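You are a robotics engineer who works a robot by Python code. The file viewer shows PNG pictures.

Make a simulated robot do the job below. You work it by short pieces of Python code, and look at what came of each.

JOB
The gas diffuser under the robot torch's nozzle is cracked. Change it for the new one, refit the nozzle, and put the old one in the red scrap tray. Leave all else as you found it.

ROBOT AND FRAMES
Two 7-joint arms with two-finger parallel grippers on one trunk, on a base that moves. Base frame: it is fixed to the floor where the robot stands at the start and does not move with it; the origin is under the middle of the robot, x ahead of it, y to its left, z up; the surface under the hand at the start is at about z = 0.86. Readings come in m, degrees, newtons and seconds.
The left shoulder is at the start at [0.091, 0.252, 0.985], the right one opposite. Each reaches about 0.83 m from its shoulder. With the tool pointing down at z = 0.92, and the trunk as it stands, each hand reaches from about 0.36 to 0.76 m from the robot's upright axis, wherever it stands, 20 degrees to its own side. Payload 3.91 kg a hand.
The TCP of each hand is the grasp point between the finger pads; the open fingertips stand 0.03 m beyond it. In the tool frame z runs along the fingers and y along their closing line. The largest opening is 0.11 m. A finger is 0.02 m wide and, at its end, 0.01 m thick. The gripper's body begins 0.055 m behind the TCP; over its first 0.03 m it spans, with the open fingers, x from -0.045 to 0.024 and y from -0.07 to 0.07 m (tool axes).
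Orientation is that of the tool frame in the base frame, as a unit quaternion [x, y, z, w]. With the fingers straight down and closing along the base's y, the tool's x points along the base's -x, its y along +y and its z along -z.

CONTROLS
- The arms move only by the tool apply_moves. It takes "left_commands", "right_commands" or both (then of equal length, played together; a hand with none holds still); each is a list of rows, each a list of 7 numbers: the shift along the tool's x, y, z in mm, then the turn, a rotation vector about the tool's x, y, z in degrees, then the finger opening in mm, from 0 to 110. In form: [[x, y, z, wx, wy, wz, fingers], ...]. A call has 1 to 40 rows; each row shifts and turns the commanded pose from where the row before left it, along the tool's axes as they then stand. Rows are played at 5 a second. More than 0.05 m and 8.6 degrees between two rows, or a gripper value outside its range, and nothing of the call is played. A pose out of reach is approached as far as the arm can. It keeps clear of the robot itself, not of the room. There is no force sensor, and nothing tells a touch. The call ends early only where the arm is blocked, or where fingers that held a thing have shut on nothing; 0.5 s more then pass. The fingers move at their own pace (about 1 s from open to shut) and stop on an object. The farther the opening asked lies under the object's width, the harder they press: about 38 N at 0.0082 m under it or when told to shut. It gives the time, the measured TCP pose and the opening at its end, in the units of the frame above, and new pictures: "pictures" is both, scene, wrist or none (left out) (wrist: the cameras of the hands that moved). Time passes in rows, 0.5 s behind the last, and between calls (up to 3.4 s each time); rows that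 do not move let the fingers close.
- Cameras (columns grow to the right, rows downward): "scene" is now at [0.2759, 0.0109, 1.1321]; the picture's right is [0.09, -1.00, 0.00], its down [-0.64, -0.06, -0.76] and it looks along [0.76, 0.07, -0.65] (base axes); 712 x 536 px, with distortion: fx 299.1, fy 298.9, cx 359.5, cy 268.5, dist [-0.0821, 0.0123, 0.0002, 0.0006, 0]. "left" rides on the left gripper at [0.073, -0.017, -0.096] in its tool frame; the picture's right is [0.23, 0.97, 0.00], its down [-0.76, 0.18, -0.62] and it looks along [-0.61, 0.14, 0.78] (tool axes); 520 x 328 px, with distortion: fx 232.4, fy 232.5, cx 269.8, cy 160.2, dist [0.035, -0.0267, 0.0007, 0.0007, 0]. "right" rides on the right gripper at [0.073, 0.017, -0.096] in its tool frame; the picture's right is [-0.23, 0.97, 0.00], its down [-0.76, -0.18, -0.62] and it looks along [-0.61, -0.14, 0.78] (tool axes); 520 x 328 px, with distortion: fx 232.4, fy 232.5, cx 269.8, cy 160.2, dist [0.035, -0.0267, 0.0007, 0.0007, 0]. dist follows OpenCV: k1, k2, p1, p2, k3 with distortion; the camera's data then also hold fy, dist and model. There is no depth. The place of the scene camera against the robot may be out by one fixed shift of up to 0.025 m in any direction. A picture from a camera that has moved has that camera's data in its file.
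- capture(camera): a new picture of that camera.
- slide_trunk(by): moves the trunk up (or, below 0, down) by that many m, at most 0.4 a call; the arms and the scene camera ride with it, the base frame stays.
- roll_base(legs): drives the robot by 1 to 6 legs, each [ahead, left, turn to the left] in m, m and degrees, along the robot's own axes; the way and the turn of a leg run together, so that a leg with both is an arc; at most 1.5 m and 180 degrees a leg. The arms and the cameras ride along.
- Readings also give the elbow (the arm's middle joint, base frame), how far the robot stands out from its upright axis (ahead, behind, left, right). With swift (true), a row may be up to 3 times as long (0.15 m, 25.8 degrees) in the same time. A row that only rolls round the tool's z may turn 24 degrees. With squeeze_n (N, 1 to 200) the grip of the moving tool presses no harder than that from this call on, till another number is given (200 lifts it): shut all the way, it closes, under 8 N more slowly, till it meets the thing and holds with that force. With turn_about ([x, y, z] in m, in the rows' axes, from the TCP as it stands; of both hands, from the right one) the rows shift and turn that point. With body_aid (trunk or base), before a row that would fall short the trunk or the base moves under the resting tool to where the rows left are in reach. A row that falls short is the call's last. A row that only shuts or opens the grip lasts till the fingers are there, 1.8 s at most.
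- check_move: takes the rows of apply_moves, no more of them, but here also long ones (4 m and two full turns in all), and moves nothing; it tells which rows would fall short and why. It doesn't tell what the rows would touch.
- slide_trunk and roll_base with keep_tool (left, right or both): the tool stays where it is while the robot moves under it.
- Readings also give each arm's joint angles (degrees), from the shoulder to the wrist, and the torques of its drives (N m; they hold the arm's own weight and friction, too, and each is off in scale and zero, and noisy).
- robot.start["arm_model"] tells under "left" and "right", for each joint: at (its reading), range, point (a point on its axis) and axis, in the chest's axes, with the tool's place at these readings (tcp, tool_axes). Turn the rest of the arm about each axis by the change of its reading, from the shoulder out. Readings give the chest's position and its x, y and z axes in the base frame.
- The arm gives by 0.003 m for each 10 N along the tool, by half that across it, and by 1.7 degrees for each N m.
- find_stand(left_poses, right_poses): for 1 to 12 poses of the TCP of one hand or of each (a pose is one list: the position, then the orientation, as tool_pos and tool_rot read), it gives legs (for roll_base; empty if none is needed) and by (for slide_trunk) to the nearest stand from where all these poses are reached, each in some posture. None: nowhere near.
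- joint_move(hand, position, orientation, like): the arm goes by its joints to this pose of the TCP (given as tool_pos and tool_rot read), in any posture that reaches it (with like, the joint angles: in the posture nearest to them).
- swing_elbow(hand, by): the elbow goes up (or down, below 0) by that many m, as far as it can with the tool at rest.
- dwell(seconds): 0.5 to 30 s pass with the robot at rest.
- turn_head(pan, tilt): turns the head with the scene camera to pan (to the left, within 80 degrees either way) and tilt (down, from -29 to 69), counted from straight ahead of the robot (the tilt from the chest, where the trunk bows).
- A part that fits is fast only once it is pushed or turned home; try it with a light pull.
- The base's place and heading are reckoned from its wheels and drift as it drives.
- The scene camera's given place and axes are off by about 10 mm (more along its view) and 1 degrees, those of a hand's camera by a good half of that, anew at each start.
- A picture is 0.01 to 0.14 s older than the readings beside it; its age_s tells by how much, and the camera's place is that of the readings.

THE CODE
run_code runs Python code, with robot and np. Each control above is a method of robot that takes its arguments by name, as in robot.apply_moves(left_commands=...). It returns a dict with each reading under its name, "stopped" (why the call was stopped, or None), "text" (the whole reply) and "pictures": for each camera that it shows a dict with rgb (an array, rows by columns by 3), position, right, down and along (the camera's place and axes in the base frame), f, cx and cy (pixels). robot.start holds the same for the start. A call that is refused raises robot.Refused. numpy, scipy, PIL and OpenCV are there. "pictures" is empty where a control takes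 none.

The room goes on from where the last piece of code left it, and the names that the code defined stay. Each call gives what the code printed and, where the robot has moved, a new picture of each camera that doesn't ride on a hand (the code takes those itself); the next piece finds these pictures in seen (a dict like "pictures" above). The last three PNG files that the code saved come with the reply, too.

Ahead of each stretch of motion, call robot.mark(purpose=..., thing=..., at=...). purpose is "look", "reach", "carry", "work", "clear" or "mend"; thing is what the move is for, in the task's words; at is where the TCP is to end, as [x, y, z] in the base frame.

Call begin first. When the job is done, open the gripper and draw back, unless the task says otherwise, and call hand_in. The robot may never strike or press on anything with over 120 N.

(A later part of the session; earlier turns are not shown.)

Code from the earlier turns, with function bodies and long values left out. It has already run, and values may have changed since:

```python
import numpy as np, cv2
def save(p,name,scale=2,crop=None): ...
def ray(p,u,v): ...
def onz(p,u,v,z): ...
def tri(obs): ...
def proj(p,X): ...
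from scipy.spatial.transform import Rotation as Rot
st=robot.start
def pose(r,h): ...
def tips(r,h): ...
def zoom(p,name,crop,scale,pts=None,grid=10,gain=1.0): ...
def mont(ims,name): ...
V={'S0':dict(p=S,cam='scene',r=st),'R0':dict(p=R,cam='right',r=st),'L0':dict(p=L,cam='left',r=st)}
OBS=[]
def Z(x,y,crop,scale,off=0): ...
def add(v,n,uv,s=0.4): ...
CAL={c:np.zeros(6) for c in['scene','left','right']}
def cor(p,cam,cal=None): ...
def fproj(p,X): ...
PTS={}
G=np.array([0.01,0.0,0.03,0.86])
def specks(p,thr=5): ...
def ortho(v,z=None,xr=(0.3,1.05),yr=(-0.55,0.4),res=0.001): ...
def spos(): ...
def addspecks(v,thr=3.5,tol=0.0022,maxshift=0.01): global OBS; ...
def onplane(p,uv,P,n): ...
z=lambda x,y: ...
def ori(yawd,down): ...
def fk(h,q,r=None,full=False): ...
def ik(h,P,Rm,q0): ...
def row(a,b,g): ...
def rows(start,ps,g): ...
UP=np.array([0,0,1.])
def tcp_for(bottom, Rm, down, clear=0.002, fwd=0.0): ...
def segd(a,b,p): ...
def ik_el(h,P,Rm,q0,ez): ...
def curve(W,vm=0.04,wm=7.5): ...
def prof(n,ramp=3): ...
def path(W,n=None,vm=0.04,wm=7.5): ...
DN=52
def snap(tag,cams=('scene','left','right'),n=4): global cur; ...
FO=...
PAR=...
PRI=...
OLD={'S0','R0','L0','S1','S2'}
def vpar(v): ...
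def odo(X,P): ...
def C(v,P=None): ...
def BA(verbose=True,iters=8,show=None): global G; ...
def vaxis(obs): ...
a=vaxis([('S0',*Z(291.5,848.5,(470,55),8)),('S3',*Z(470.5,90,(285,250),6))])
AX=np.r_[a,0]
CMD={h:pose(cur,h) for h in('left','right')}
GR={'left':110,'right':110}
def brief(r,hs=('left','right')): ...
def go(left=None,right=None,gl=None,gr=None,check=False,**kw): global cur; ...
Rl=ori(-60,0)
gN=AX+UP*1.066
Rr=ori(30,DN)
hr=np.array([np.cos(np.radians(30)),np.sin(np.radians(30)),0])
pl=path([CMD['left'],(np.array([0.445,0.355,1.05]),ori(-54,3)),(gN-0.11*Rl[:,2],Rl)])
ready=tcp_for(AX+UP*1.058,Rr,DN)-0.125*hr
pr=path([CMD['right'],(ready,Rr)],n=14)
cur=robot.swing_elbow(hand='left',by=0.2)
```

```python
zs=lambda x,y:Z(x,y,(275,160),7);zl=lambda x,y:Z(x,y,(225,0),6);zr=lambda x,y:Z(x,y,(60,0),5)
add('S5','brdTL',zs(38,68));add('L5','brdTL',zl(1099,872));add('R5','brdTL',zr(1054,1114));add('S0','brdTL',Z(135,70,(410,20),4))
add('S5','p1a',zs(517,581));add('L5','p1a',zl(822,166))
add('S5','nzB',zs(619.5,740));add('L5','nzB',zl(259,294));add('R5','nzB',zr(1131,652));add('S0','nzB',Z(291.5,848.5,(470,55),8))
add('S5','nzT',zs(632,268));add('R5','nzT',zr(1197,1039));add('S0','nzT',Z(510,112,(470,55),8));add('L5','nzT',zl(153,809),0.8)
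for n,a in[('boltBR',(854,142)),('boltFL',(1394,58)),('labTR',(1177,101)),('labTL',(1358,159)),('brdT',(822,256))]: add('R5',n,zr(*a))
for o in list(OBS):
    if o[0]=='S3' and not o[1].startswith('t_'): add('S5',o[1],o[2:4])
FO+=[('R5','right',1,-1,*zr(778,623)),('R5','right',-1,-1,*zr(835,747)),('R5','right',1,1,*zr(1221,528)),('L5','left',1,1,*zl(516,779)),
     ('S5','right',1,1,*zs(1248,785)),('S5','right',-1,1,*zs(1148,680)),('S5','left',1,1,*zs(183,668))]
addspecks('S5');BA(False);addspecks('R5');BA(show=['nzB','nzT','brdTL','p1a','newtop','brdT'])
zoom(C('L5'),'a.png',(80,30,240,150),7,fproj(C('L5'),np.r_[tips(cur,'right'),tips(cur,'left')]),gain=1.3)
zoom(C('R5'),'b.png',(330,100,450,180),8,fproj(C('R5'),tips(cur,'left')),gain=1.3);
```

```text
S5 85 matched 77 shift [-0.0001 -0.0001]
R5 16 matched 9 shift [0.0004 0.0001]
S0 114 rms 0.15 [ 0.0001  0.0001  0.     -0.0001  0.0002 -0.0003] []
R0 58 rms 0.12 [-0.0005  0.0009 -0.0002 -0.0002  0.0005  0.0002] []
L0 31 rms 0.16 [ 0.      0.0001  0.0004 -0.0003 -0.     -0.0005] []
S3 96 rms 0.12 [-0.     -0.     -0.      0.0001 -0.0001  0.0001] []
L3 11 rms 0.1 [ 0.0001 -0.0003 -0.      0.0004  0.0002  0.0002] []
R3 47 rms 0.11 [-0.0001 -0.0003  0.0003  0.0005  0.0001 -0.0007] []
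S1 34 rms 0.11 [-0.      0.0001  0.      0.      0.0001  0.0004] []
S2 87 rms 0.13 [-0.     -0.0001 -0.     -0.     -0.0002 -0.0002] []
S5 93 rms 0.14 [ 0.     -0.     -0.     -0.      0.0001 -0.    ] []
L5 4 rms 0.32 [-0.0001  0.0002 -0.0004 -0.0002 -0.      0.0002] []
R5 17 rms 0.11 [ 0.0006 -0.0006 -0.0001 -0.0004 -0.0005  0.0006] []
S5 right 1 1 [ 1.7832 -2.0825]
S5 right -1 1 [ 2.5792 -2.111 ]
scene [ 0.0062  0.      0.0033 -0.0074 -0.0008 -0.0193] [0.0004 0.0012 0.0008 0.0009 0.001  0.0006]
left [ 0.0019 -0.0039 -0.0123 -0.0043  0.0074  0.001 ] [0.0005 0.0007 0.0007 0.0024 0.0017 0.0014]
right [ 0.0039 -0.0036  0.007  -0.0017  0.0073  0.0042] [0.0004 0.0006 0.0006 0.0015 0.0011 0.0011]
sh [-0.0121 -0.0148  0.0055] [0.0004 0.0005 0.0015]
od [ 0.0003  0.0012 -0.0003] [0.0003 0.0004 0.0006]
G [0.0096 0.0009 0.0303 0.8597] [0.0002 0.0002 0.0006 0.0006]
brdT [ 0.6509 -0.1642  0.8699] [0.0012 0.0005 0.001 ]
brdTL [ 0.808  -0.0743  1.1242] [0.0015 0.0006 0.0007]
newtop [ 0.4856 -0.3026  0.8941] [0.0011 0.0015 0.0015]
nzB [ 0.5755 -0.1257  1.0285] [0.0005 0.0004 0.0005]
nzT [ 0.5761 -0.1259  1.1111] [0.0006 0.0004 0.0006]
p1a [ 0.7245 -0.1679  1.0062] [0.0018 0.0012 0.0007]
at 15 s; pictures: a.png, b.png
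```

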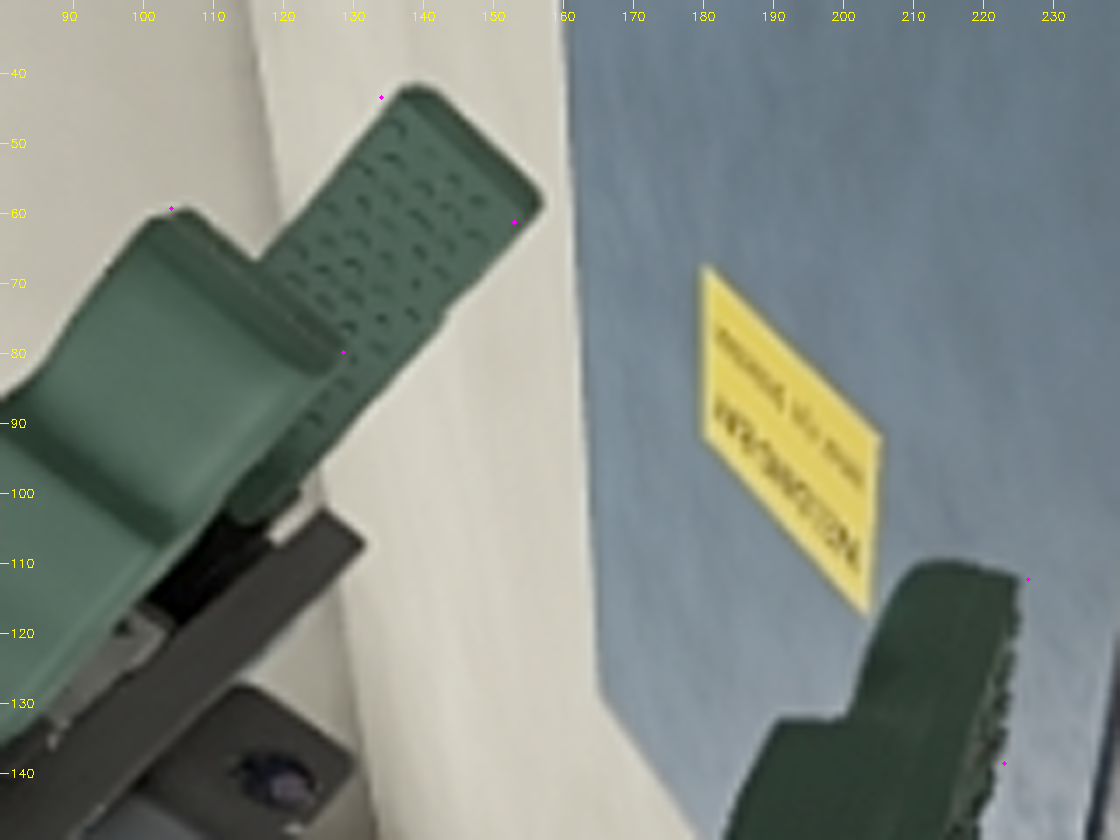

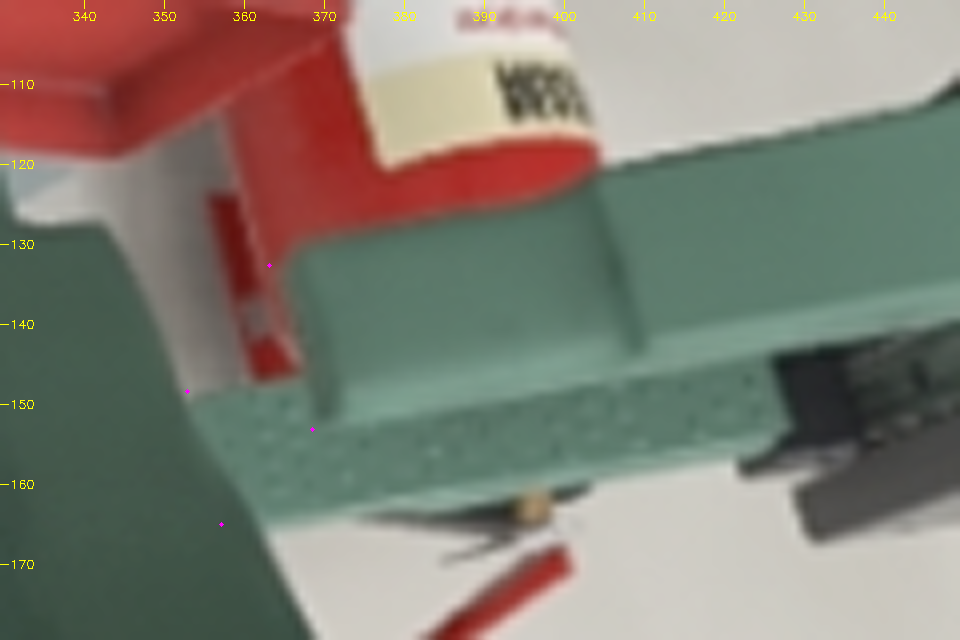

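```python
AX=np.array([0.5758,-0.1258,0])
CMD['left']=(CMD['left'][0]+[0.0003,0,-0.0014],CMD['left'][1])
gN=AX+UP*1.060-0.004*Rl[:,2]
pl=path([CMD['left'],(gN-0.045*Rl[:,2],Rl),(gN,Rl)],vm=0.02)
robot.mark(purpose="reach",thing="torch nozzle",at=[float(x) for x in gN])
if go(left=pl,check=True):
    go(left=pl,gl=np.linspace(55,40,len(pl)))
    snap('6')
def circ(c,r,n=24):
    t=np.linspace(0,2*np.pi,n,endpoint=False);return np.array(c)+np.c_[r*np.cos(t),r*np.sin(t),0*t]
X=np.r_[circ(AX+UP*1.0285,0.0125),circ(AX+UP*1.087,0.0125),tips(cur,'left')]
zoom(C('L6'),'a.png',(170,40,380,250),5,fproj(C('L6'),X),gain=1.3);
```

```text
8 every row is in reach
t 17.3 stopped None chest [0.074, 0.1001, 0.9982]
left [ 0.5717 -0.1219  1.0624] err mm [-2.1  0.4  2.4] rot err [ 0.29  0.02 -0.16] grip 0.0402
   q [138.5, 4.1, -91.0, 88.2, 13.3, -23.9, 88.6] tq [18.2, 3.42, 7.76, 0.39, -0.26, 0.08, -0.07] elbow [0.4201, 0.3457, 1.056]
["left joints allow a turn about the tool's z of: [340.0, -160.0]"]
at 17 s; pictures: scene, a.png
```

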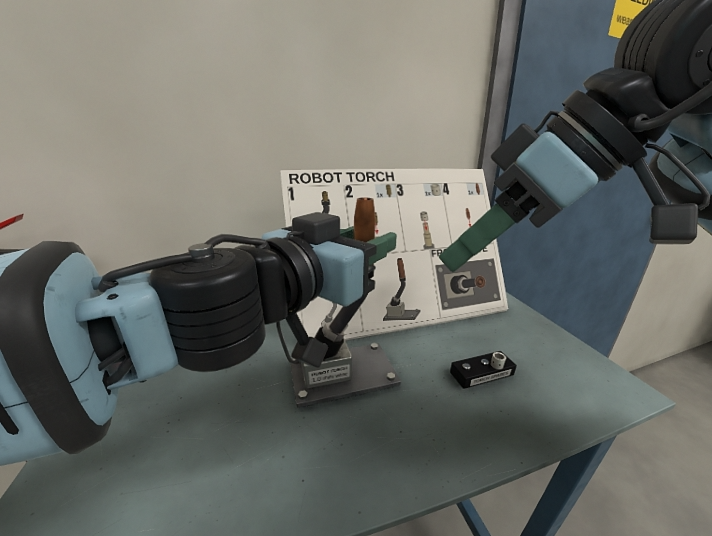

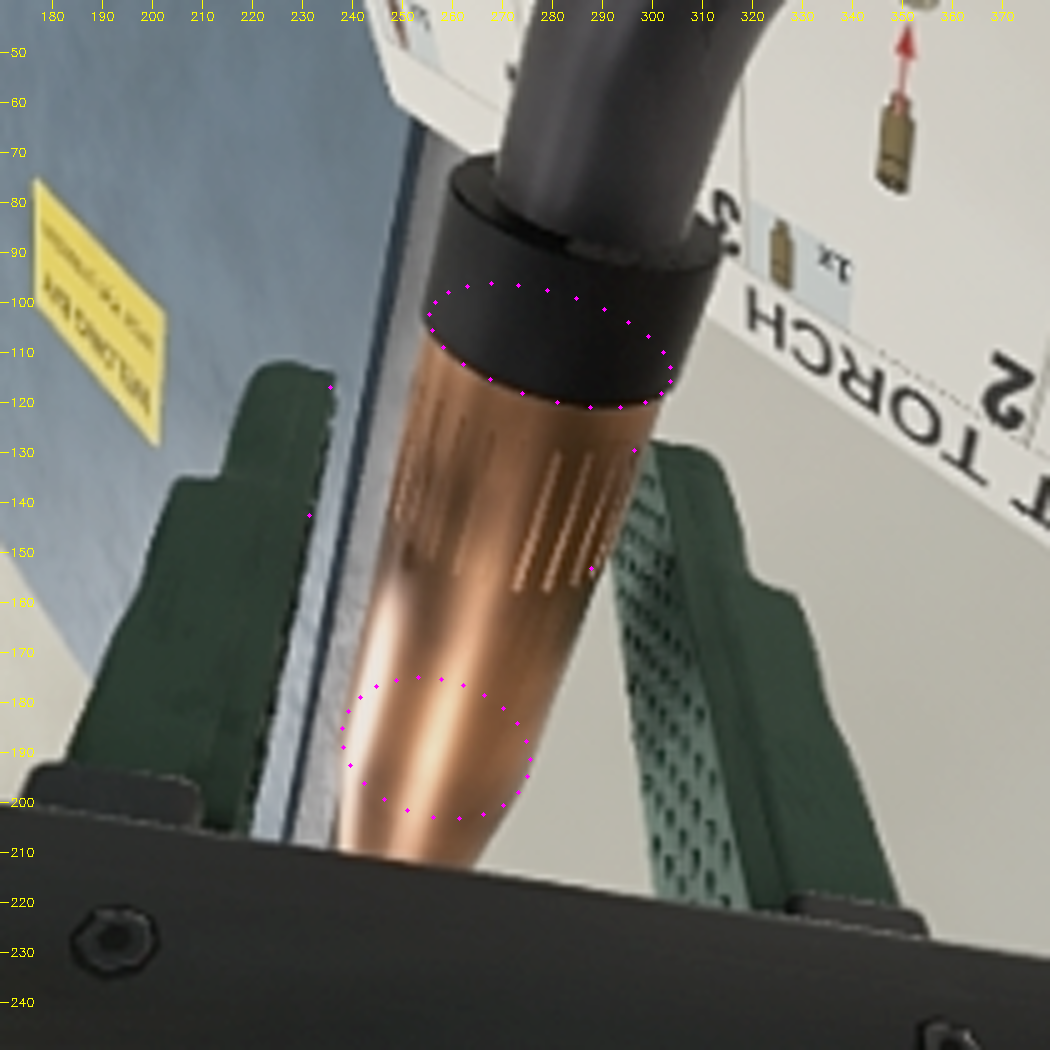

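```python
def shift(h,d,n=1,rot=None,ease=False):
    p,Rm=CMD[h];us=prof(n)[0] if ease else np.arange(1,n+1)/n
    return [(p+np.array(d)*u,Rm if rot is None else Rot.from_rotvec(np.radians(rot)*u).as_matrix()@Rm) for u in us]
go(left=shift('left',0.0011*Rl[:,1],1)*2,gl=[34,0])
snap('7');N_GRASP=CMD['left'];r_grasp=cur
robot.mark(purpose="work",thing="pull the nozzle off the torch",at=[float(x) for x in CMD['left'][0]+UP*0.1])
go(left=shift('left',UP*0.008,4))
snap('8')
mont([zoom(C('L7'),None,(210,50,340,220),5,gain=1.3),zoom(C('L8'),None,(210,50,340,220),5,gain=1.3)],'a.png')
mont([zoom(C('R7'),None,(240,90,370,220),5,gain=1.3),zoom(C('R8'),None,(240,90,370,220),5,gain=1.3)],'b.png')
```

```text
t 18.0 stopped None chest [0.0739, 0.1, 0.9982]
left [ 0.5728 -0.1224  1.0622] err mm [-2.  -0.6  2.2] rot err [ 0.22  0.06 -0.31] grip 0.0248
   q [138.5, 4.1, -90.9, 88.0, 13.3, -23.6, 88.5] tq [18.35, 4.34, 7.2, -0.41, -0.23, -0.15, -0.02] elbow [0.4169, 0.3471, 1.0535]
["left joints allow a turn about the tool's z of: [340.0, -160.0]"]
t 19.1 stopped None chest [0.0744, 0.0999, 0.9981]
left [ 0.5732 -0.1229  1.0631] err mm [-1.6 -1.1 -4.9] rot err [ 0.4   0.7  -0.23] grip 0.0248
   q [139.1, 4.0, -91.1, 88.1, 14.5, -24.0, 88.5] tq [24.12, 5.41, 13.45, -2.76, -1.36, -0.42, -0.03] elbow [0.4197, 0.3457, 1.059]
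["left joints allow a turn about the tool's z of: [340.0, -160.0]"]
at 19 s; pictures: scene, a.png, b.png
```

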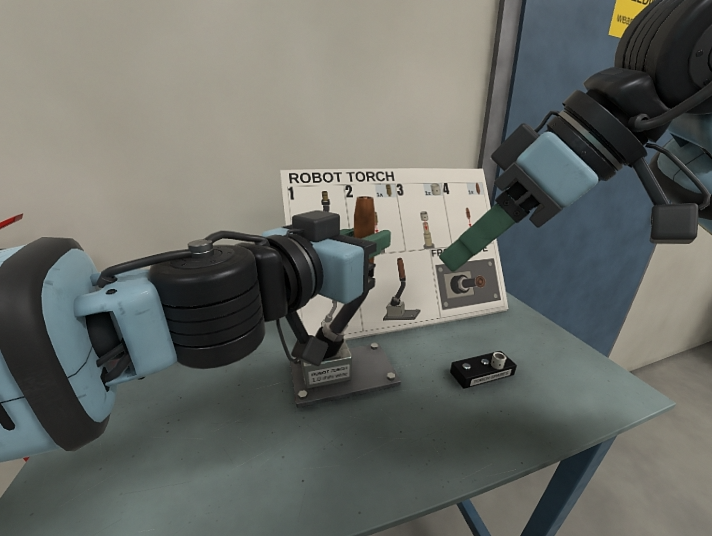

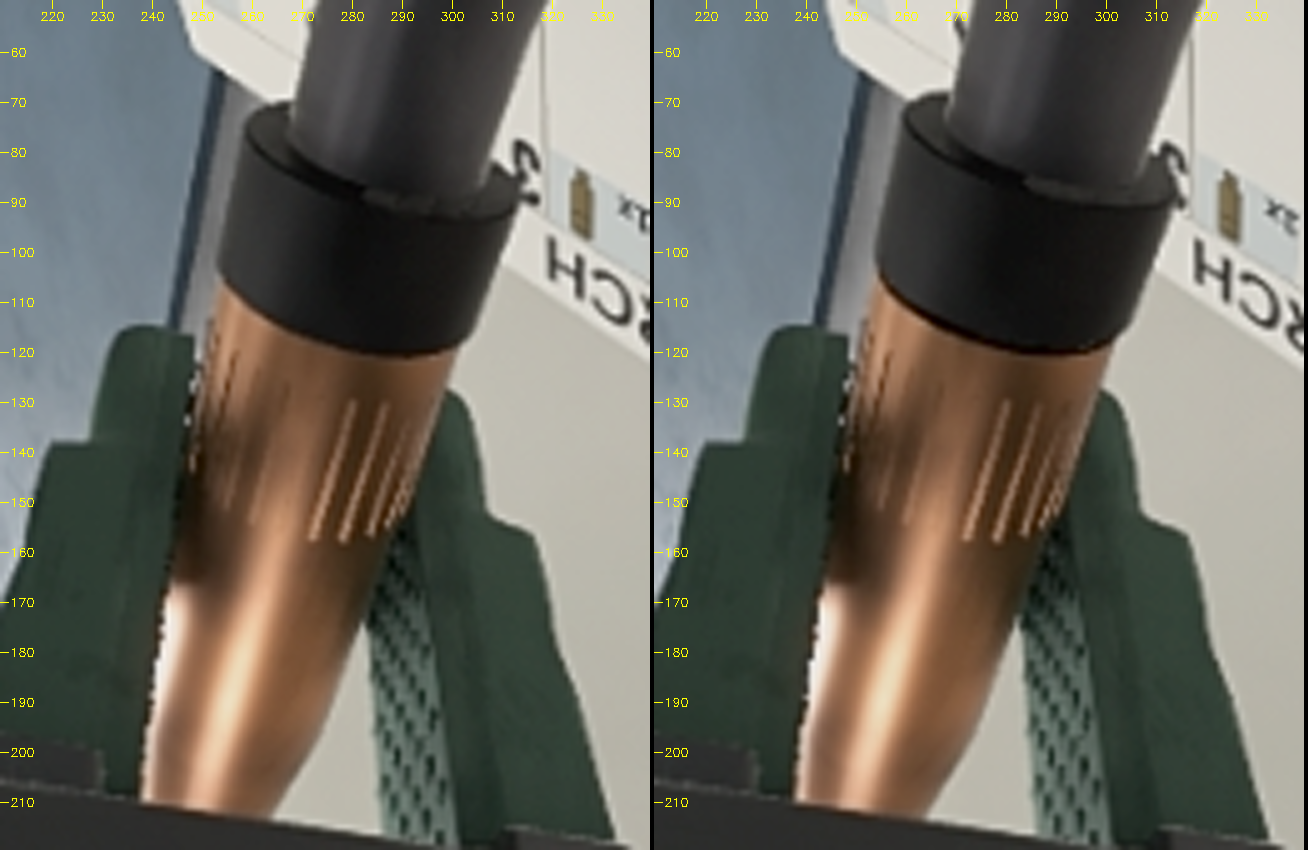

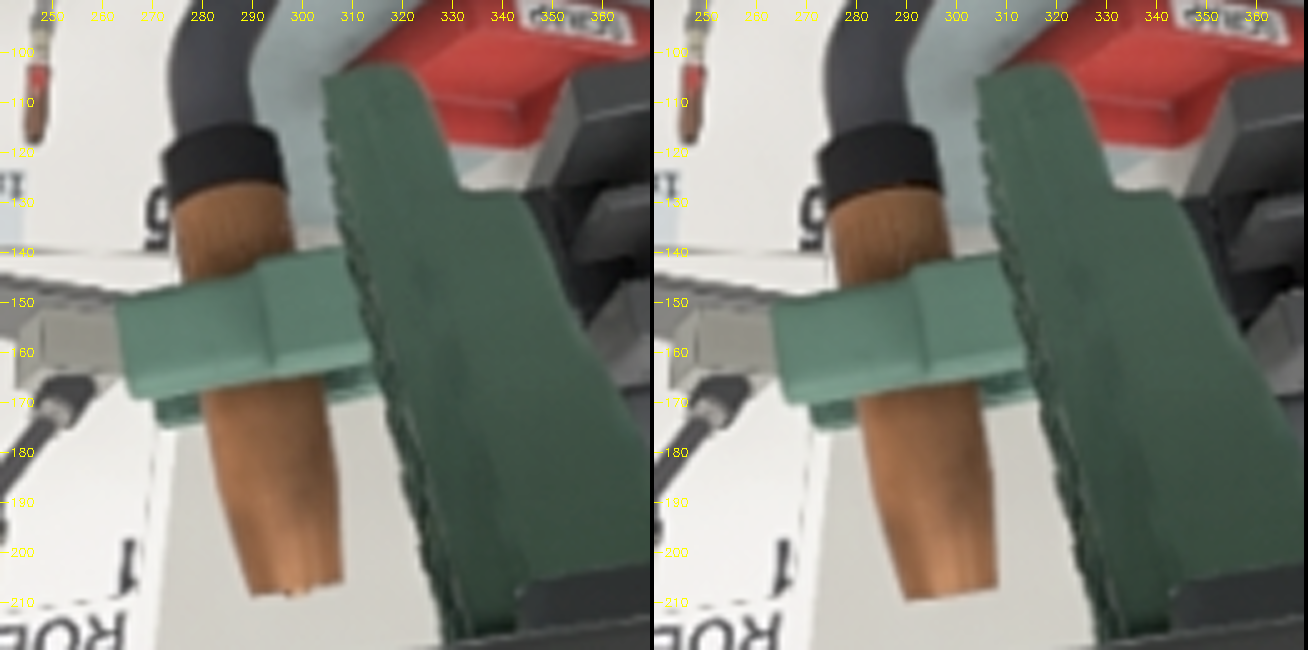

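```python
def force(h,r,r0):
    P,Rm,J,A=fk(h,r[h+'_joint angles'],r,True)
    Jv=np.cross(A,P-J);dt=np.array(r[h+'_joint torques'])-np.array(r0[h+'_joint torques'])
    w=1/np.array([.7,.7,.3,.3,.1,.1,.1])
    return np.linalg.lstsq(Jv*w[:,None],dt*w,rcond=None)[0].round(1)
print(force('left',cur,V['L6']['r']),force('left',r_grasp,V['L6']['r']))
go(left=shift('left',UP*0.018,6))
print(force('left',cur,V['L6']['r']))
snap('9')
mont([zoom(C('L9'),None,(210,20,340,220),5,gain=1.3),zoom(C('R9'),None,(240,90,370,240),5,gain=1.3)],'a.png')
```

```text
[ 5.3 -3.4 12.8] [ 1.7 -0.1 -0.5]
t 20.6 stopped None chest [0.0737, 0.1, 0.9982]
left [ 0.5721 -0.1231  1.0886] err mm [-2.7 -1.3  2.6] rot err [-0.09  0.33  0.02] grip 0.0248
   q [142.4, 3.8, -91.2, 86.6, 18.0, -22.9, 87.9] tq [19.49, 5.47, 7.72, -2.28, -0.38, -0.3, -0.11] elbow [0.4113, 0.3445, 1.0736]
["left joints allow a turn about the tool's z of: [340.0, -160.0]"]
[ 5.9 -3.9  2. ]
at 21 s; pictures: scene, a.png
```

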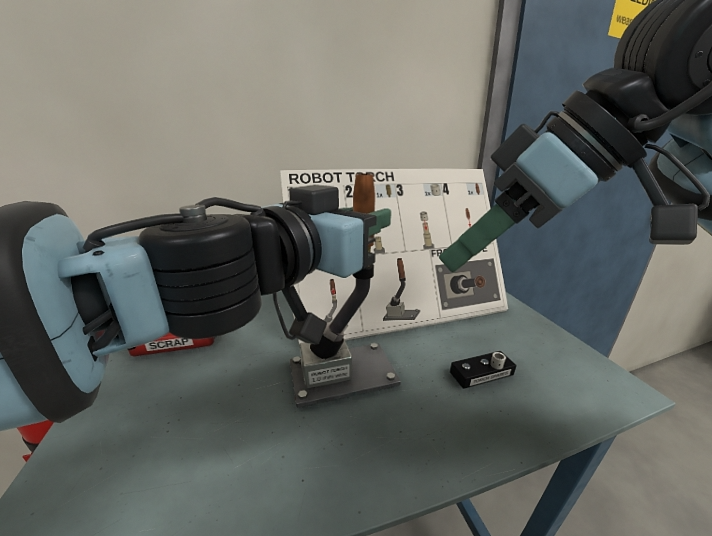

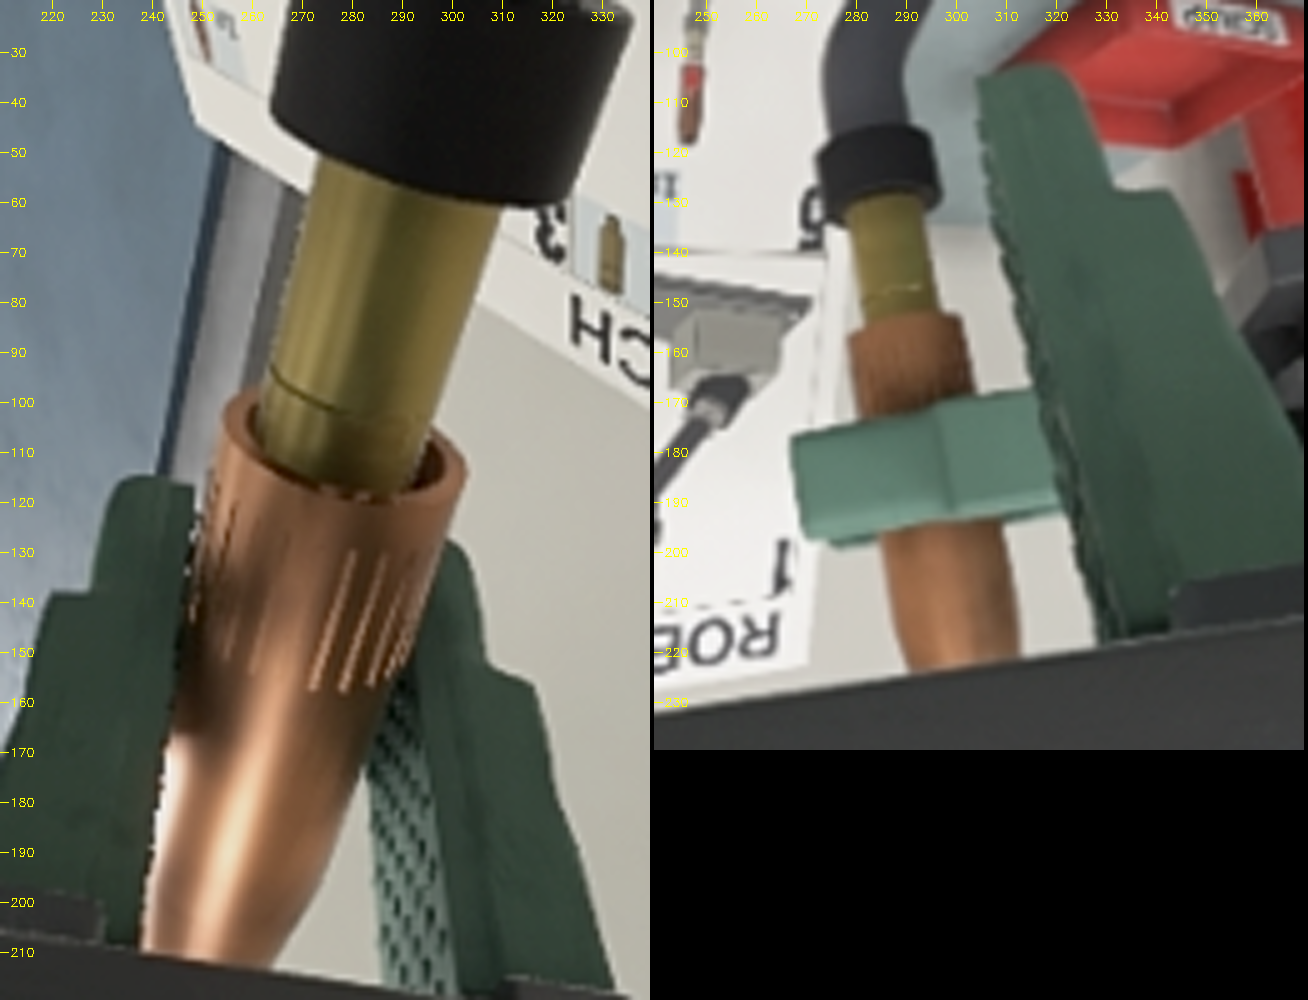

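```python
pl=path([CMD['left'],(CMD['left'][0]+UP*0.072-0.0006*Rl[:,1],Rl)],vm=0.014)
if go(left=pl,check=True):
    go(left=pl);print(force('left',cur,V['L6']['r']))
    snap('10');N_TOP=CMD['left']
mont([zoom(C('L10'),None,(210,0,360,220),4,gain=1.3),zoom(C('R10'),None,(240,90,350,230),7,gain=1.2),zoom(C('S10'),None,(320,90,400,290),5,gain=1.3)],'a.png')
```

```text
8 every row is in reach
t 22.5 stopped None chest [0.0741, 0.1, 0.9982]
left [ 0.5741 -0.1217  1.16  ] err mm [-0.1  0.4  2. ] rot err [-0.06  0.22  0.27] grip 0.0248
   q [155.3, 2.4, -96.1, 81.1, 29.7, -17.3, 89.6] tq [18.22, 5.25, 6.86, -2.13, -0.24, 0.12, -0.03] elbow [0.3861, 0.3392, 1.1441]
["left joints allow a turn about the tool's z of: [320.0, -160.0]"]
[ 5.2 -4.7  1.3]
at 23 s; pictures: scene, a.png
```

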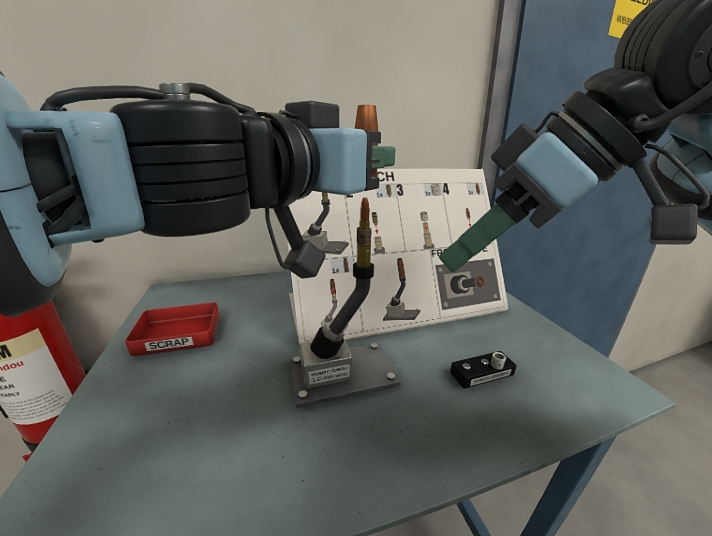

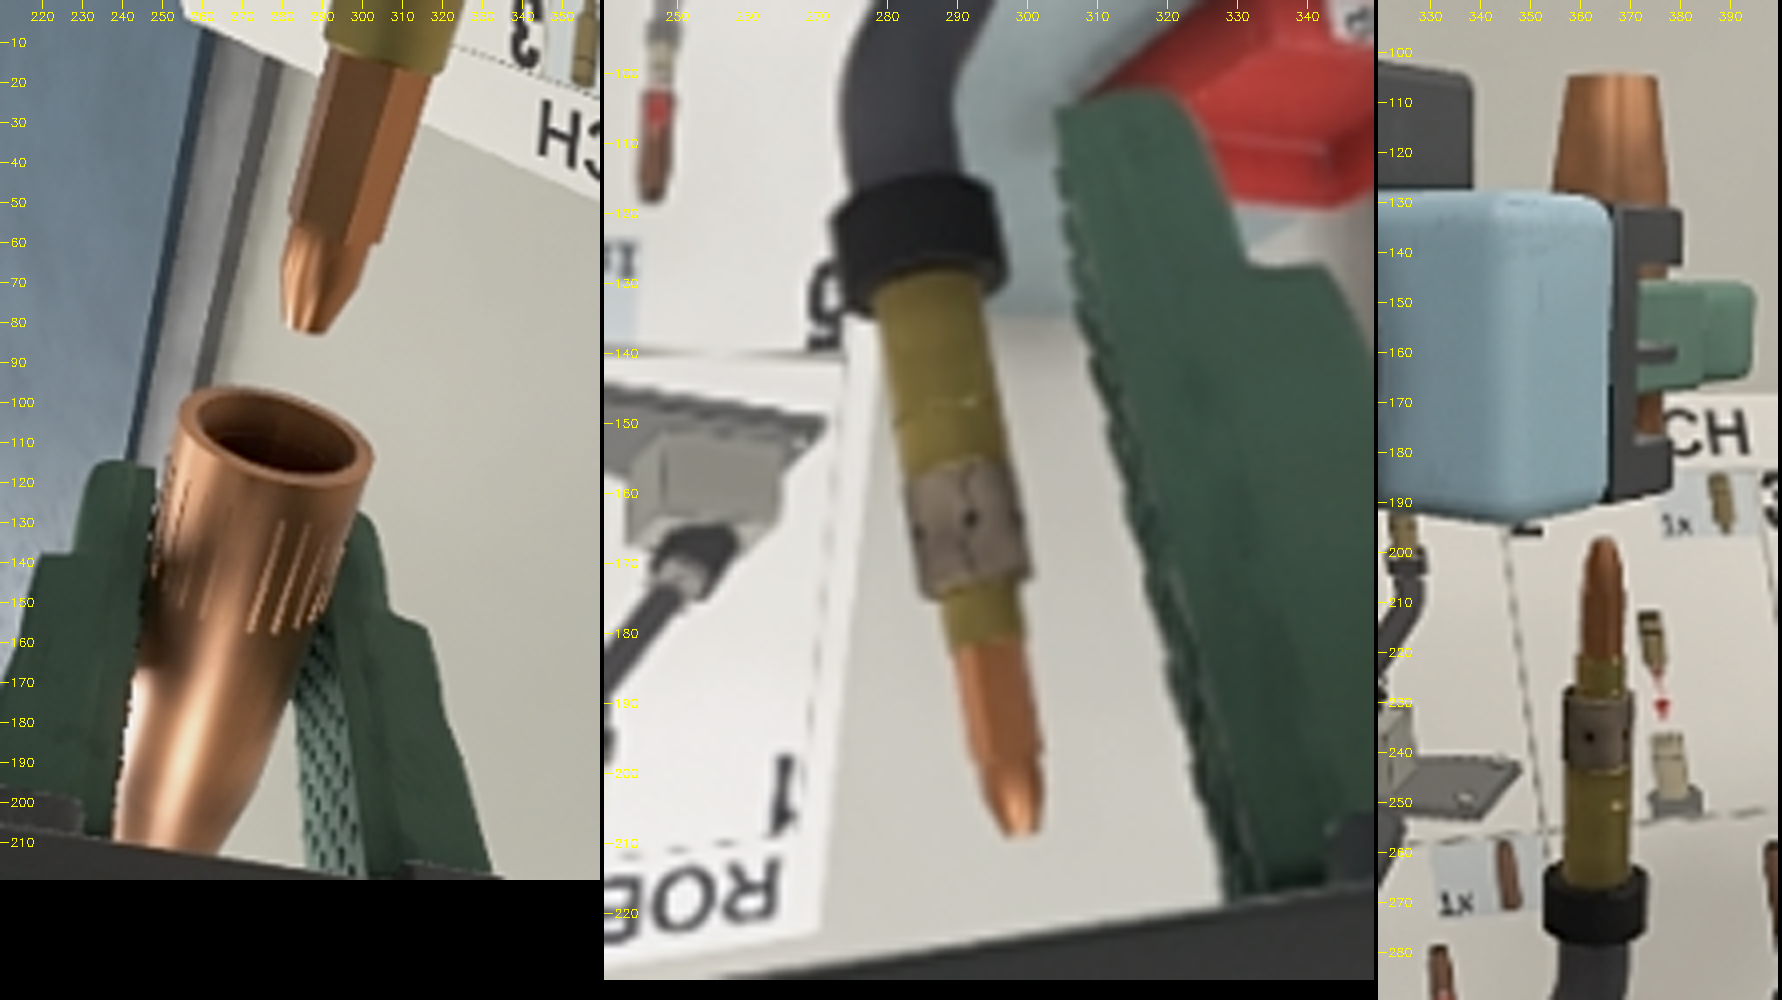

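```python
def rect(v,A=None,z0=1.02,z1=1.125,hw=0.02,s=9,gain=1.2,lines=()):
    A=AX if A is None else A
    c=C(v);d=np.r_[(A-c['position'])[:2],0];d/=np.linalg.norm(d);rt=np.array([d[1],-d[0],0])
    us=(np.arange(int(2*hw*1000*s)+1))/(1000*s)-hw;zs_=z1-np.arange(int((z1-z0)*1000*s))/(1000*s)
    Zg,Ug=np.meshgrid(zs_,us,indexing='ij')
    X=np.r_[A[:2],0]+Ug.reshape(-1,1)*rt+Zg.reshape(-1,1)*UP
    uv=fproj(c,X).reshape(*Zg.shape,2).astype(np.float32)
    im=cv2.remap((255*(c['rgb']/255.)**(1/gain)).astype(np.uint8),uv[...,0],uv[...,1],cv2.INTER_CUBIC).copy()
    if lines is None: return im,rt
    for zz in range(int(np.ceil(z0*200))*5,int(z1*1000),5):
        y=int(round((z1*1000-zz)*s));cv2.line(im,(0,y),(10,y),(255,255,0),1);cv2.putText(im,str(zz),(12,y+4),0,0.4,(0,0,255),1)
    for u in (0,)+tuple(lines):
        x=int(round((hw*1000+u)*s));im[::6,x]=(0,255,255)
    cv2.putText(im,v,(im.shape[1]-50,15),0,0.5,(255,0,0),1)
    return im
mont([rect('R10',lines=(-8,8)),rect('S10',lines=(-8,8)),rect('L10',lines=(-8,8)),rect('L9',lines=(-8,8))],'a.png')
B=PTS['newtop']
mont([rect(v,B,0.865,0.91,0.016,11,lines=(-8,8)) for v in('S0','R0','R3','S10')],'b.png')
for pk,Rp in[((0.53,0.24,1.17),ori(-65,0)),((0.54,0.26,1.17),ori(-70,0)),((0.56,0.26,1.17),ori(-60,0))]:
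    pl=path([CMD['left'],(CMD['left'][0]-0.06*Rl[:,2]+UP*0.004,Rl),(np.array(pk),Rp)]);go(left=pl,check=True)
    q=np.array(cur['left_joint angles'])
    for w in pl: q,e=ik('left',*w,q)
    print(q.round(),fk('left',q,full=True)[2][[3,5]])
```

```text
12 every row is in reach
[ 169.   60. -109.  112.   -6.   17.  123.] [[0.2372 0.6269 1.107 ]
 [0.4498 0.4122 1.1701]]
13 every row is in reach
[126.  58. -56. 106. 133. -37. -28.] [[0.2899 0.6197 1.0023]
 [0.4751 0.4386 1.17  ]]
13 every row is in reach
[137.  60. -70. 108. 122. -26. -15.] [[0.2765 0.6259 1.0317]
 [0.4651 0.4246 1.17  ]]
at 23 s; pictures: scene, a.png, b.png
```

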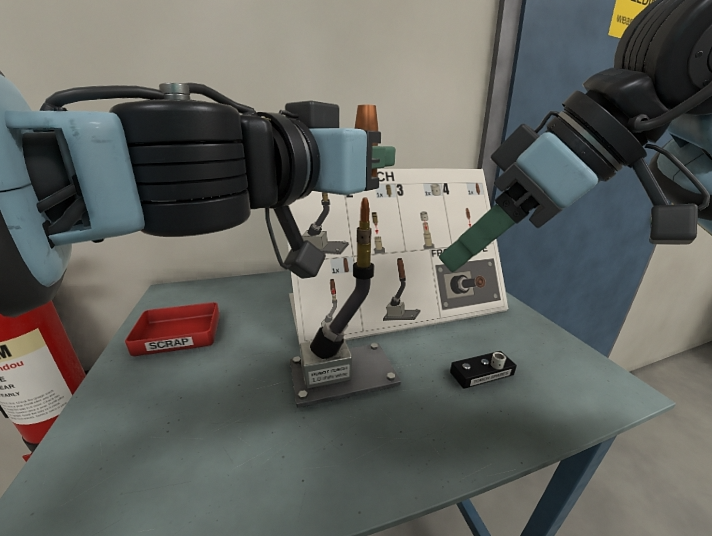

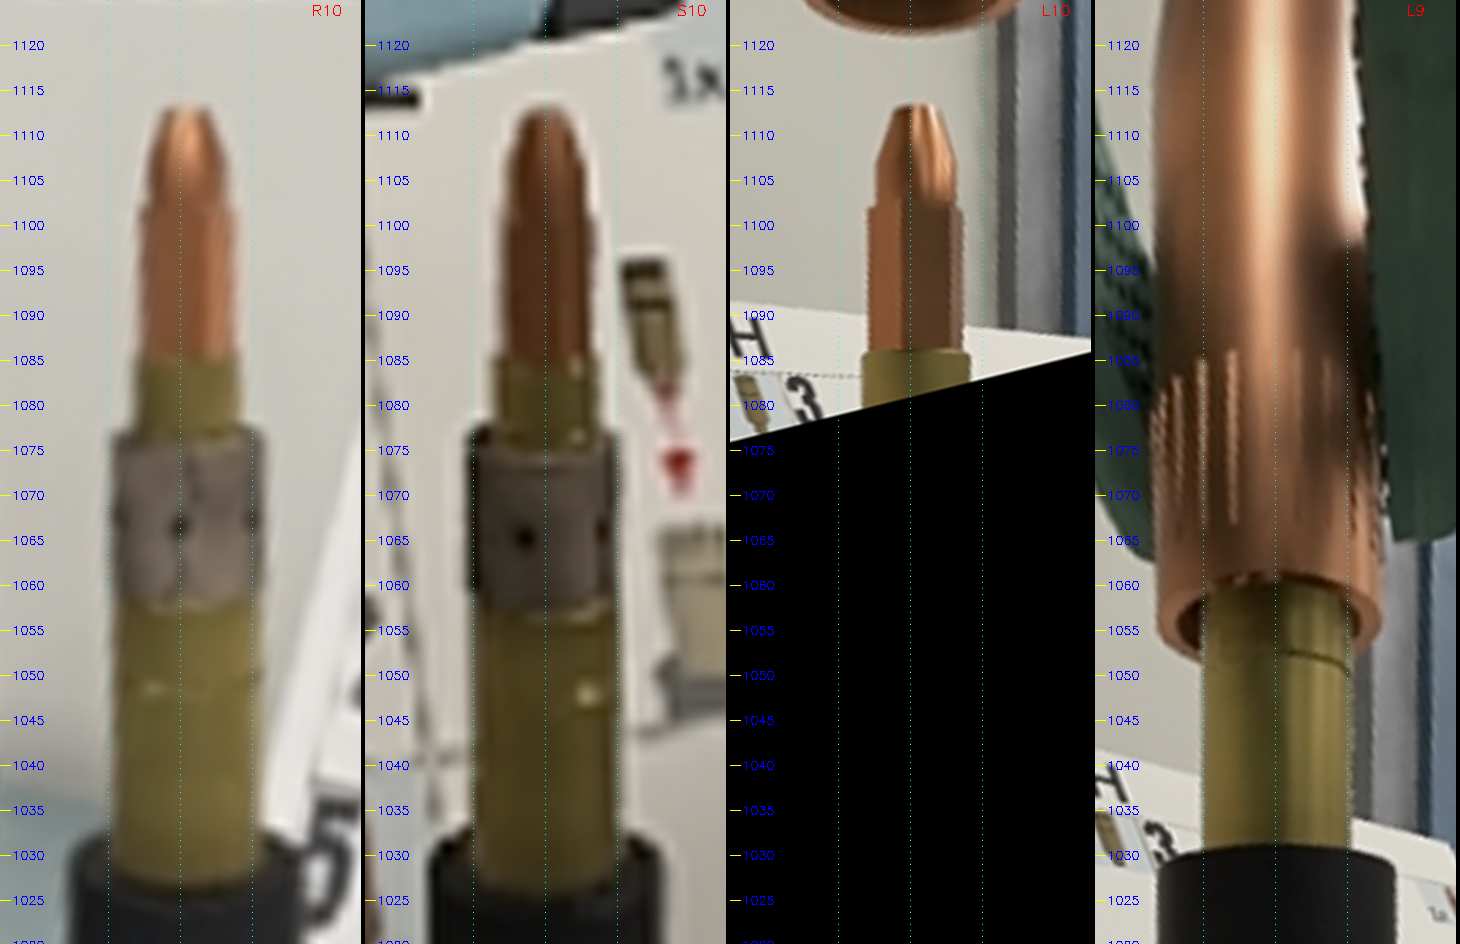

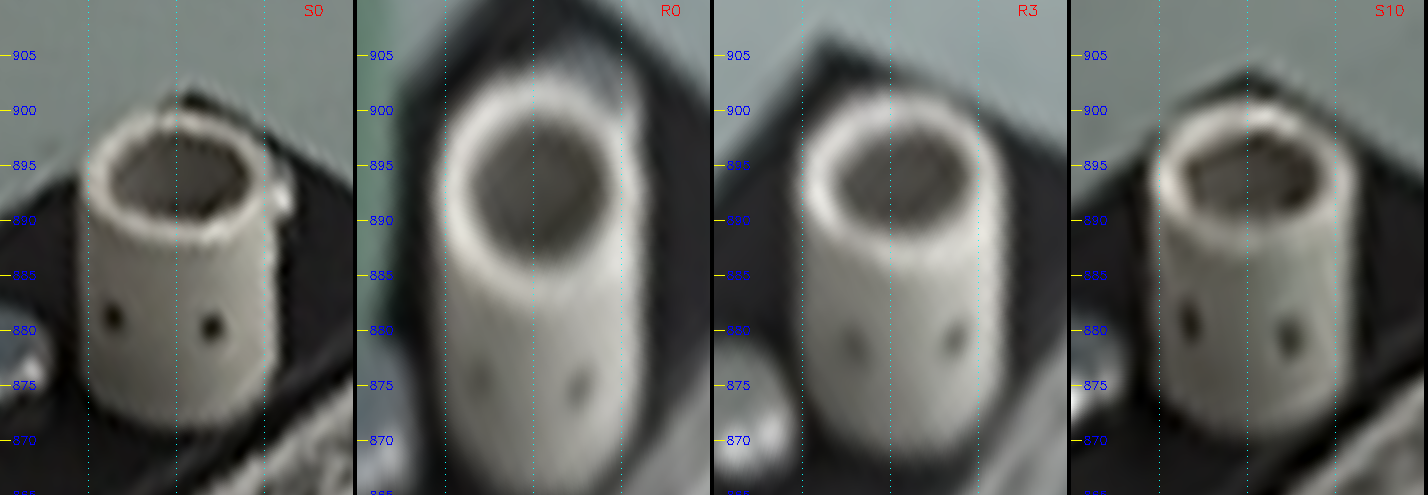

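```python
NOM={}
for h,v in(('left','L0'),('right','R0')):
    p,Rm=pose(st,h);c=V[v]['p'];M=np.array([c['right'],c['down'],c['along']]).T
    NOM[h]=(Rm.T@(c['position']-p),Rm.T@M);print(NOM[h][0])
def tcp_nom(v):
    h=V[v]['cam'];c=V[v]['p'];M=np.array([c['right'],c['down'],c['along']]).T
    Rm=Rot.from_matrix(M@NOM[h][1].T).as_matrix();return c['position']-Rm@NOM[h][0],Rm
for v in V:
    if v[0]!='S':
        p,Rm=tcp_nom(v);p2,R2=pose(V[v]['r'],V[v]['cam']);print(v,p,((p-p2)*1000).round(1),np.degrees(Rot.from_matrix(Rm@R2.T).as_rotvec()).round(2))
    else: print(v,V[v]['p']['position'],V[v]['p']['along'])
```

```text
[ 0.0715 -0.0172 -0.0967]
[ 0.0724  0.0169 -0.0957]
S0 [0.2759 0.0109 1.1321] [ 0.7593  0.0716 -0.6468]
R0 [ 0.4192 -0.1078  1.0882] [0. 0. 0.] [ 0. -0.  0.]
L0 [0.5031 0.3516 1.0457] [0. 0. 0.] [ 0. -0.  0.]
S3 [0.2783 0.0453 1.1691] [ 0.8331 -0.39   -0.3922]
L3 [0.5044 0.4509 1.046 ] [ 0.7 -0.6 -0.7] [ 0.06 -0.05  0.05]
R3 [ 0.4198 -0.0088  1.0895] [ 1.2 -0.6  1.4] [ 0.09 -0.05 -0.12]
S1 [0.2213 0.1048 1.1431] [ 0.4087  0.7102 -0.5732]
S2 [ 0.2783 -0.0547  1.1691] [ 0.8337 -0.3887 -0.3922]
S4 [0.2781 0.0453 1.1697] [ 0.8331 -0.39   -0.3923]
L4 [ 0.5309 -0.036   1.0653] [ 0.8 -0.2 -0. ] [-0.09 -0.1   0.15]
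R4 [ 0.469  -0.1984  1.0921] [ 1.5 -1.3  1.9] [ 0.01  0.2  -0.02]
S5 [0.2785 0.0454 1.1689] [ 0.833  -0.39   -0.3924]
L5 [ 0.5331 -0.0368  1.0649] [ 1.6 -2.2  1.1] [ 0.08 -0.1  -0.12]
R5 [ 0.4691 -0.1985  1.0919] [ 1.5 -1.3  1.8] [ 0.05  0.12 -0.04]
S6 [0.2781 0.0454 1.1694] [ 0.8331 -0.39   -0.3922]
L6 [ 0.574  -0.1229  1.0613] [ 2.3 -1.  -1.1] [-0.1  -0.08 -0.07]
R6 [ 0.469  -0.1983  1.0922] [ 1.6 -1.4  1.9] [ 0.04  0.12 -0.05]
S7 [0.278  0.0453 1.1694] [ 0.8331 -0.3901 -0.3921]
L7 [ 0.5733 -0.1228  1.0607] [ 0.5 -0.4 -1.5] [-0.07 -0.13  0.01]
R7 [ 0.4688 -0.1986  1.0921] [ 1.5 -1.4  1.9] [ 0.04  0.13 -0.06]
S8 [0.2786 0.0451 1.1691] [ 0.8329 -0.39   -0.3927]
L8 [ 0.5755 -0.1234  1.0634] [ 2.3 -0.5  0.3] [-0.19 -0.18  0.24]
R8 [ 0.4693 -0.1987  1.092 ] [ 1.5 -1.4  1.9] [-0.    0.21  0.08]
S9 [0.2777 0.0453 1.1695] [ 0.8332 -0.39   -0.3919]
L9 [ 0.5759 -0.1229  1.0885] [ 3.8  0.2 -0.1] [-0.06 -0.2   0.08]
R9 [ 0.4686 -0.1986  1.0921] [ 1.5 -1.4  1.9] [ 0.01  0.23 -0.05]
S10 [0.2782 0.0453 1.1694] [ 0.8331 -0.39   -0.3923]
L10 [ 0.575  -0.1233  1.1593] [ 0.9 -1.6 -0.7] [-0.16 -0.11 -0.15]
R10 [ 0.469  -0.1985  1.0919] [ 1.5 -1.3  1.8] [ 0.01  0.25 -0.05]
at 23 s; pictures: none, as the robot has not moved
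```

```python
AXr=AX-0.0008*Rr[:,1]
gD=tcp_for(AXr+UP*1.0587,Rr,DN,clear=0.003,fwd=-0.001)
pl=path([CMD['left'],(CMD['left'][0]-0.06*Rl[:,2]+UP*0.002,Rl),(np.array([0.53,0.24,1.16]),Rl)])
pr=[CMD['right']]*3+path([CMD['right'],(gD,Rr)],vm=0.018)
print(len(pl),len(pr))
if go(left=pl,right=pr,check=True):
    robot.mark(purpose="reach",thing="cracked gas diffuser (the other hand holds the nozzle aside)",at=[float(x) for x in gD])
    go(left=pl,right=pr,gr=np.linspace(50,32,len(pr)))
    snap('11')
    mont([zoom(C('R11'),None,(190,40,350,220),5,gain=1.2),rect('R11',lines=(-8.7,8.7)),rect('S11',lines=(-8.7,8.7),hw=0.03)],'a.png')
```

```text
12 13
13 every row is in reach
t 26.5 stopped None chest [0.0742, 0.1002, 0.9977]
left [0.5295 0.2405 1.1605] err mm [-0.5  0.5  0.5] rot err [-0.09  0.33  0.02] grip 0.0248
   q [148.0, 62.6, -83.2, 116.4, 117.6, -18.4, -5.8] tq [14.28, -2.22, 6.87, -0.48, 0.1, 1.57, 0.0] elbow [0.2564, 0.6334, 1.0531]
right [ 0.5649 -0.1336  1.0924] err mm [-1.3 -1.3  0.9] rot err [ 0.05 -0.06  0.16] grip 0.032
   q [140.5, 49.5, -61.7, 100.6, -88.3, 91.3, -156.5] tq [14.23, -0.6, 7.45, -1.43, -0.3, -0.6, 0.14] elbow [0.3158, -0.3863, 1.0576]
["left joints allow a turn about the tool's z of: [170.0, -210.0]", "right joints allow a turn about the tool's z of: [330.0, -10.0]"]
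at 27 s; pictures: scene, a.png
```

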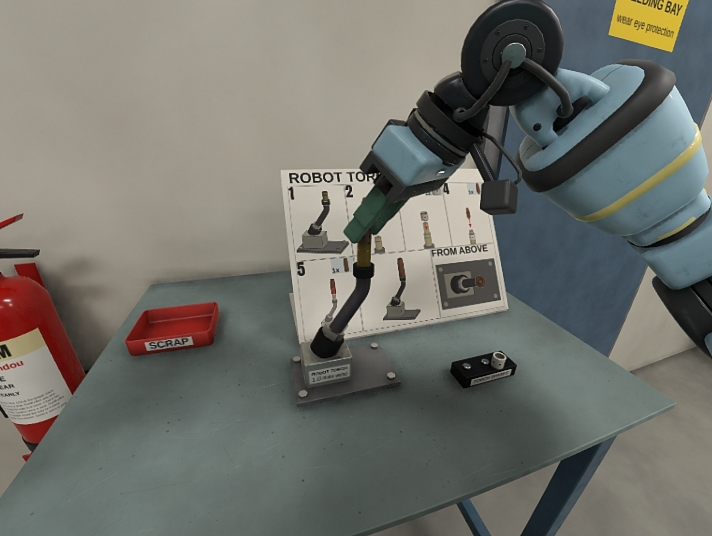

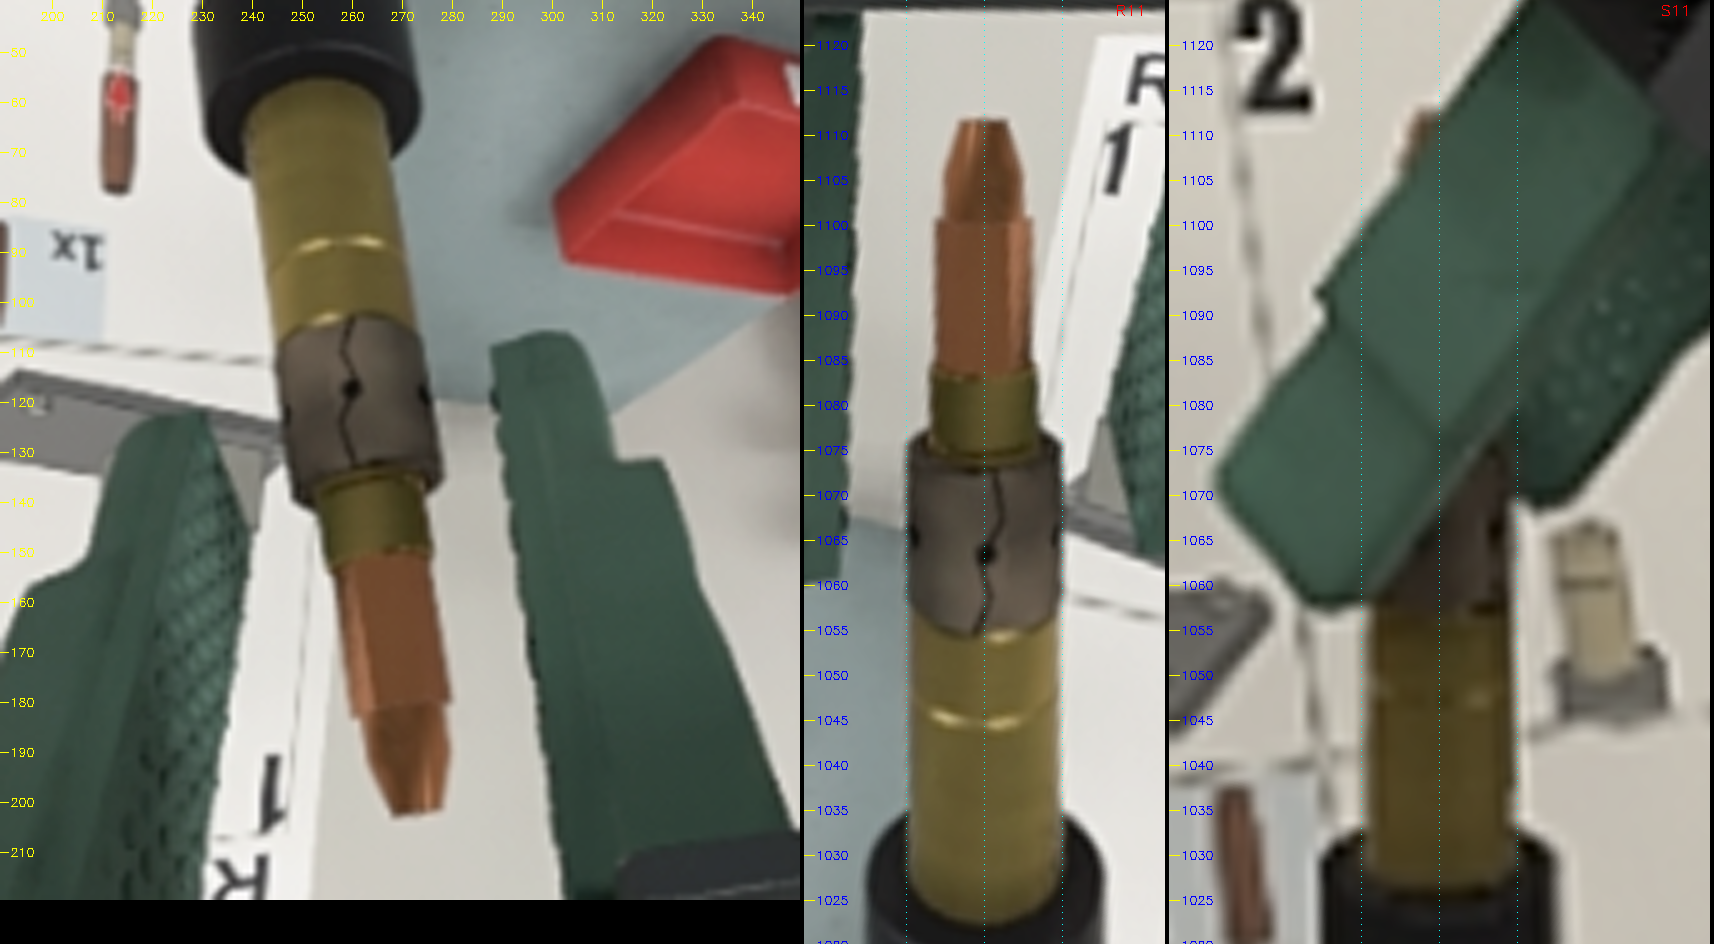

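```python
robot.mark(purpose="reach",thing="cracked gas diffuser",at=[float(x) for x in CMD['right'][0]])
go(right=shift('right',0.0007*Rr[:,1],1)*2,gr=[26,0],squeeze_n=18)
snap('12');D_GRASP=CMD['right']
print(force('right',cur,V['R11']['r']))
if 0.014<cur['right_grip_width']<0.019:
    robot.mark(purpose="work",thing="lift the cracked gas diffuser off the torch",at=[float(x) for x in CMD['right'][0]+UP*0.068])
    go(right=shift('right',UP*0.014,4));print(force('right',cur,V['R11']['r']))
snap('13')
mont([zoom(C('R12'),None,(200,40,330,220),5,gain=1.2),zoom(C('R13'),None,(200,40,330,220),5,gain=1.2),rect('S12',lines=(-8.7,8.7),hw=0.025)],'a.png')
```

```text
t 28.1 stopped None chest [0.0742, 0.1001, 0.9977]
right [ 0.5646 -0.1318  1.0927] err mm [-1.2 -0.1  1.2] rot err [ 0.08 -0.05  0.06] grip 0.0166
   q [140.4, 49.3, -61.7, 100.6, -88.4, 91.3, -156.3] tq [14.64, -1.46, 7.48, -2.26, -0.35, -0.6, 0.13] elbow [0.3159, -0.3873, 1.0579]
["right joints allow a turn about the tool's z of: [330.0, -10.0]"]
[ 0.6 -0.3  0.3]
t 29.3 stopped None chest [0.0742, 0.1, 0.9977]
right [ 0.5662 -0.1326  1.1052] err mm [ 0.4 -0.9 -0.3] rot err [ 0.05 -0.06  0.16] grip 0.0166
   q [141.9, 48.2, -61.3, 98.5, -87.9, 92.7, -156.9] tq [15.11, -1.8, 7.19, -2.03, -0.28, -0.67, 0.1] elbow [0.3205, -0.3813, 1.0635]
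["right joints allow a turn about the tool's z of: [330.0, -10.0]"]
[ 0.7  0.4 -0.1]
at 29 s; pictures: scene, a.png
```

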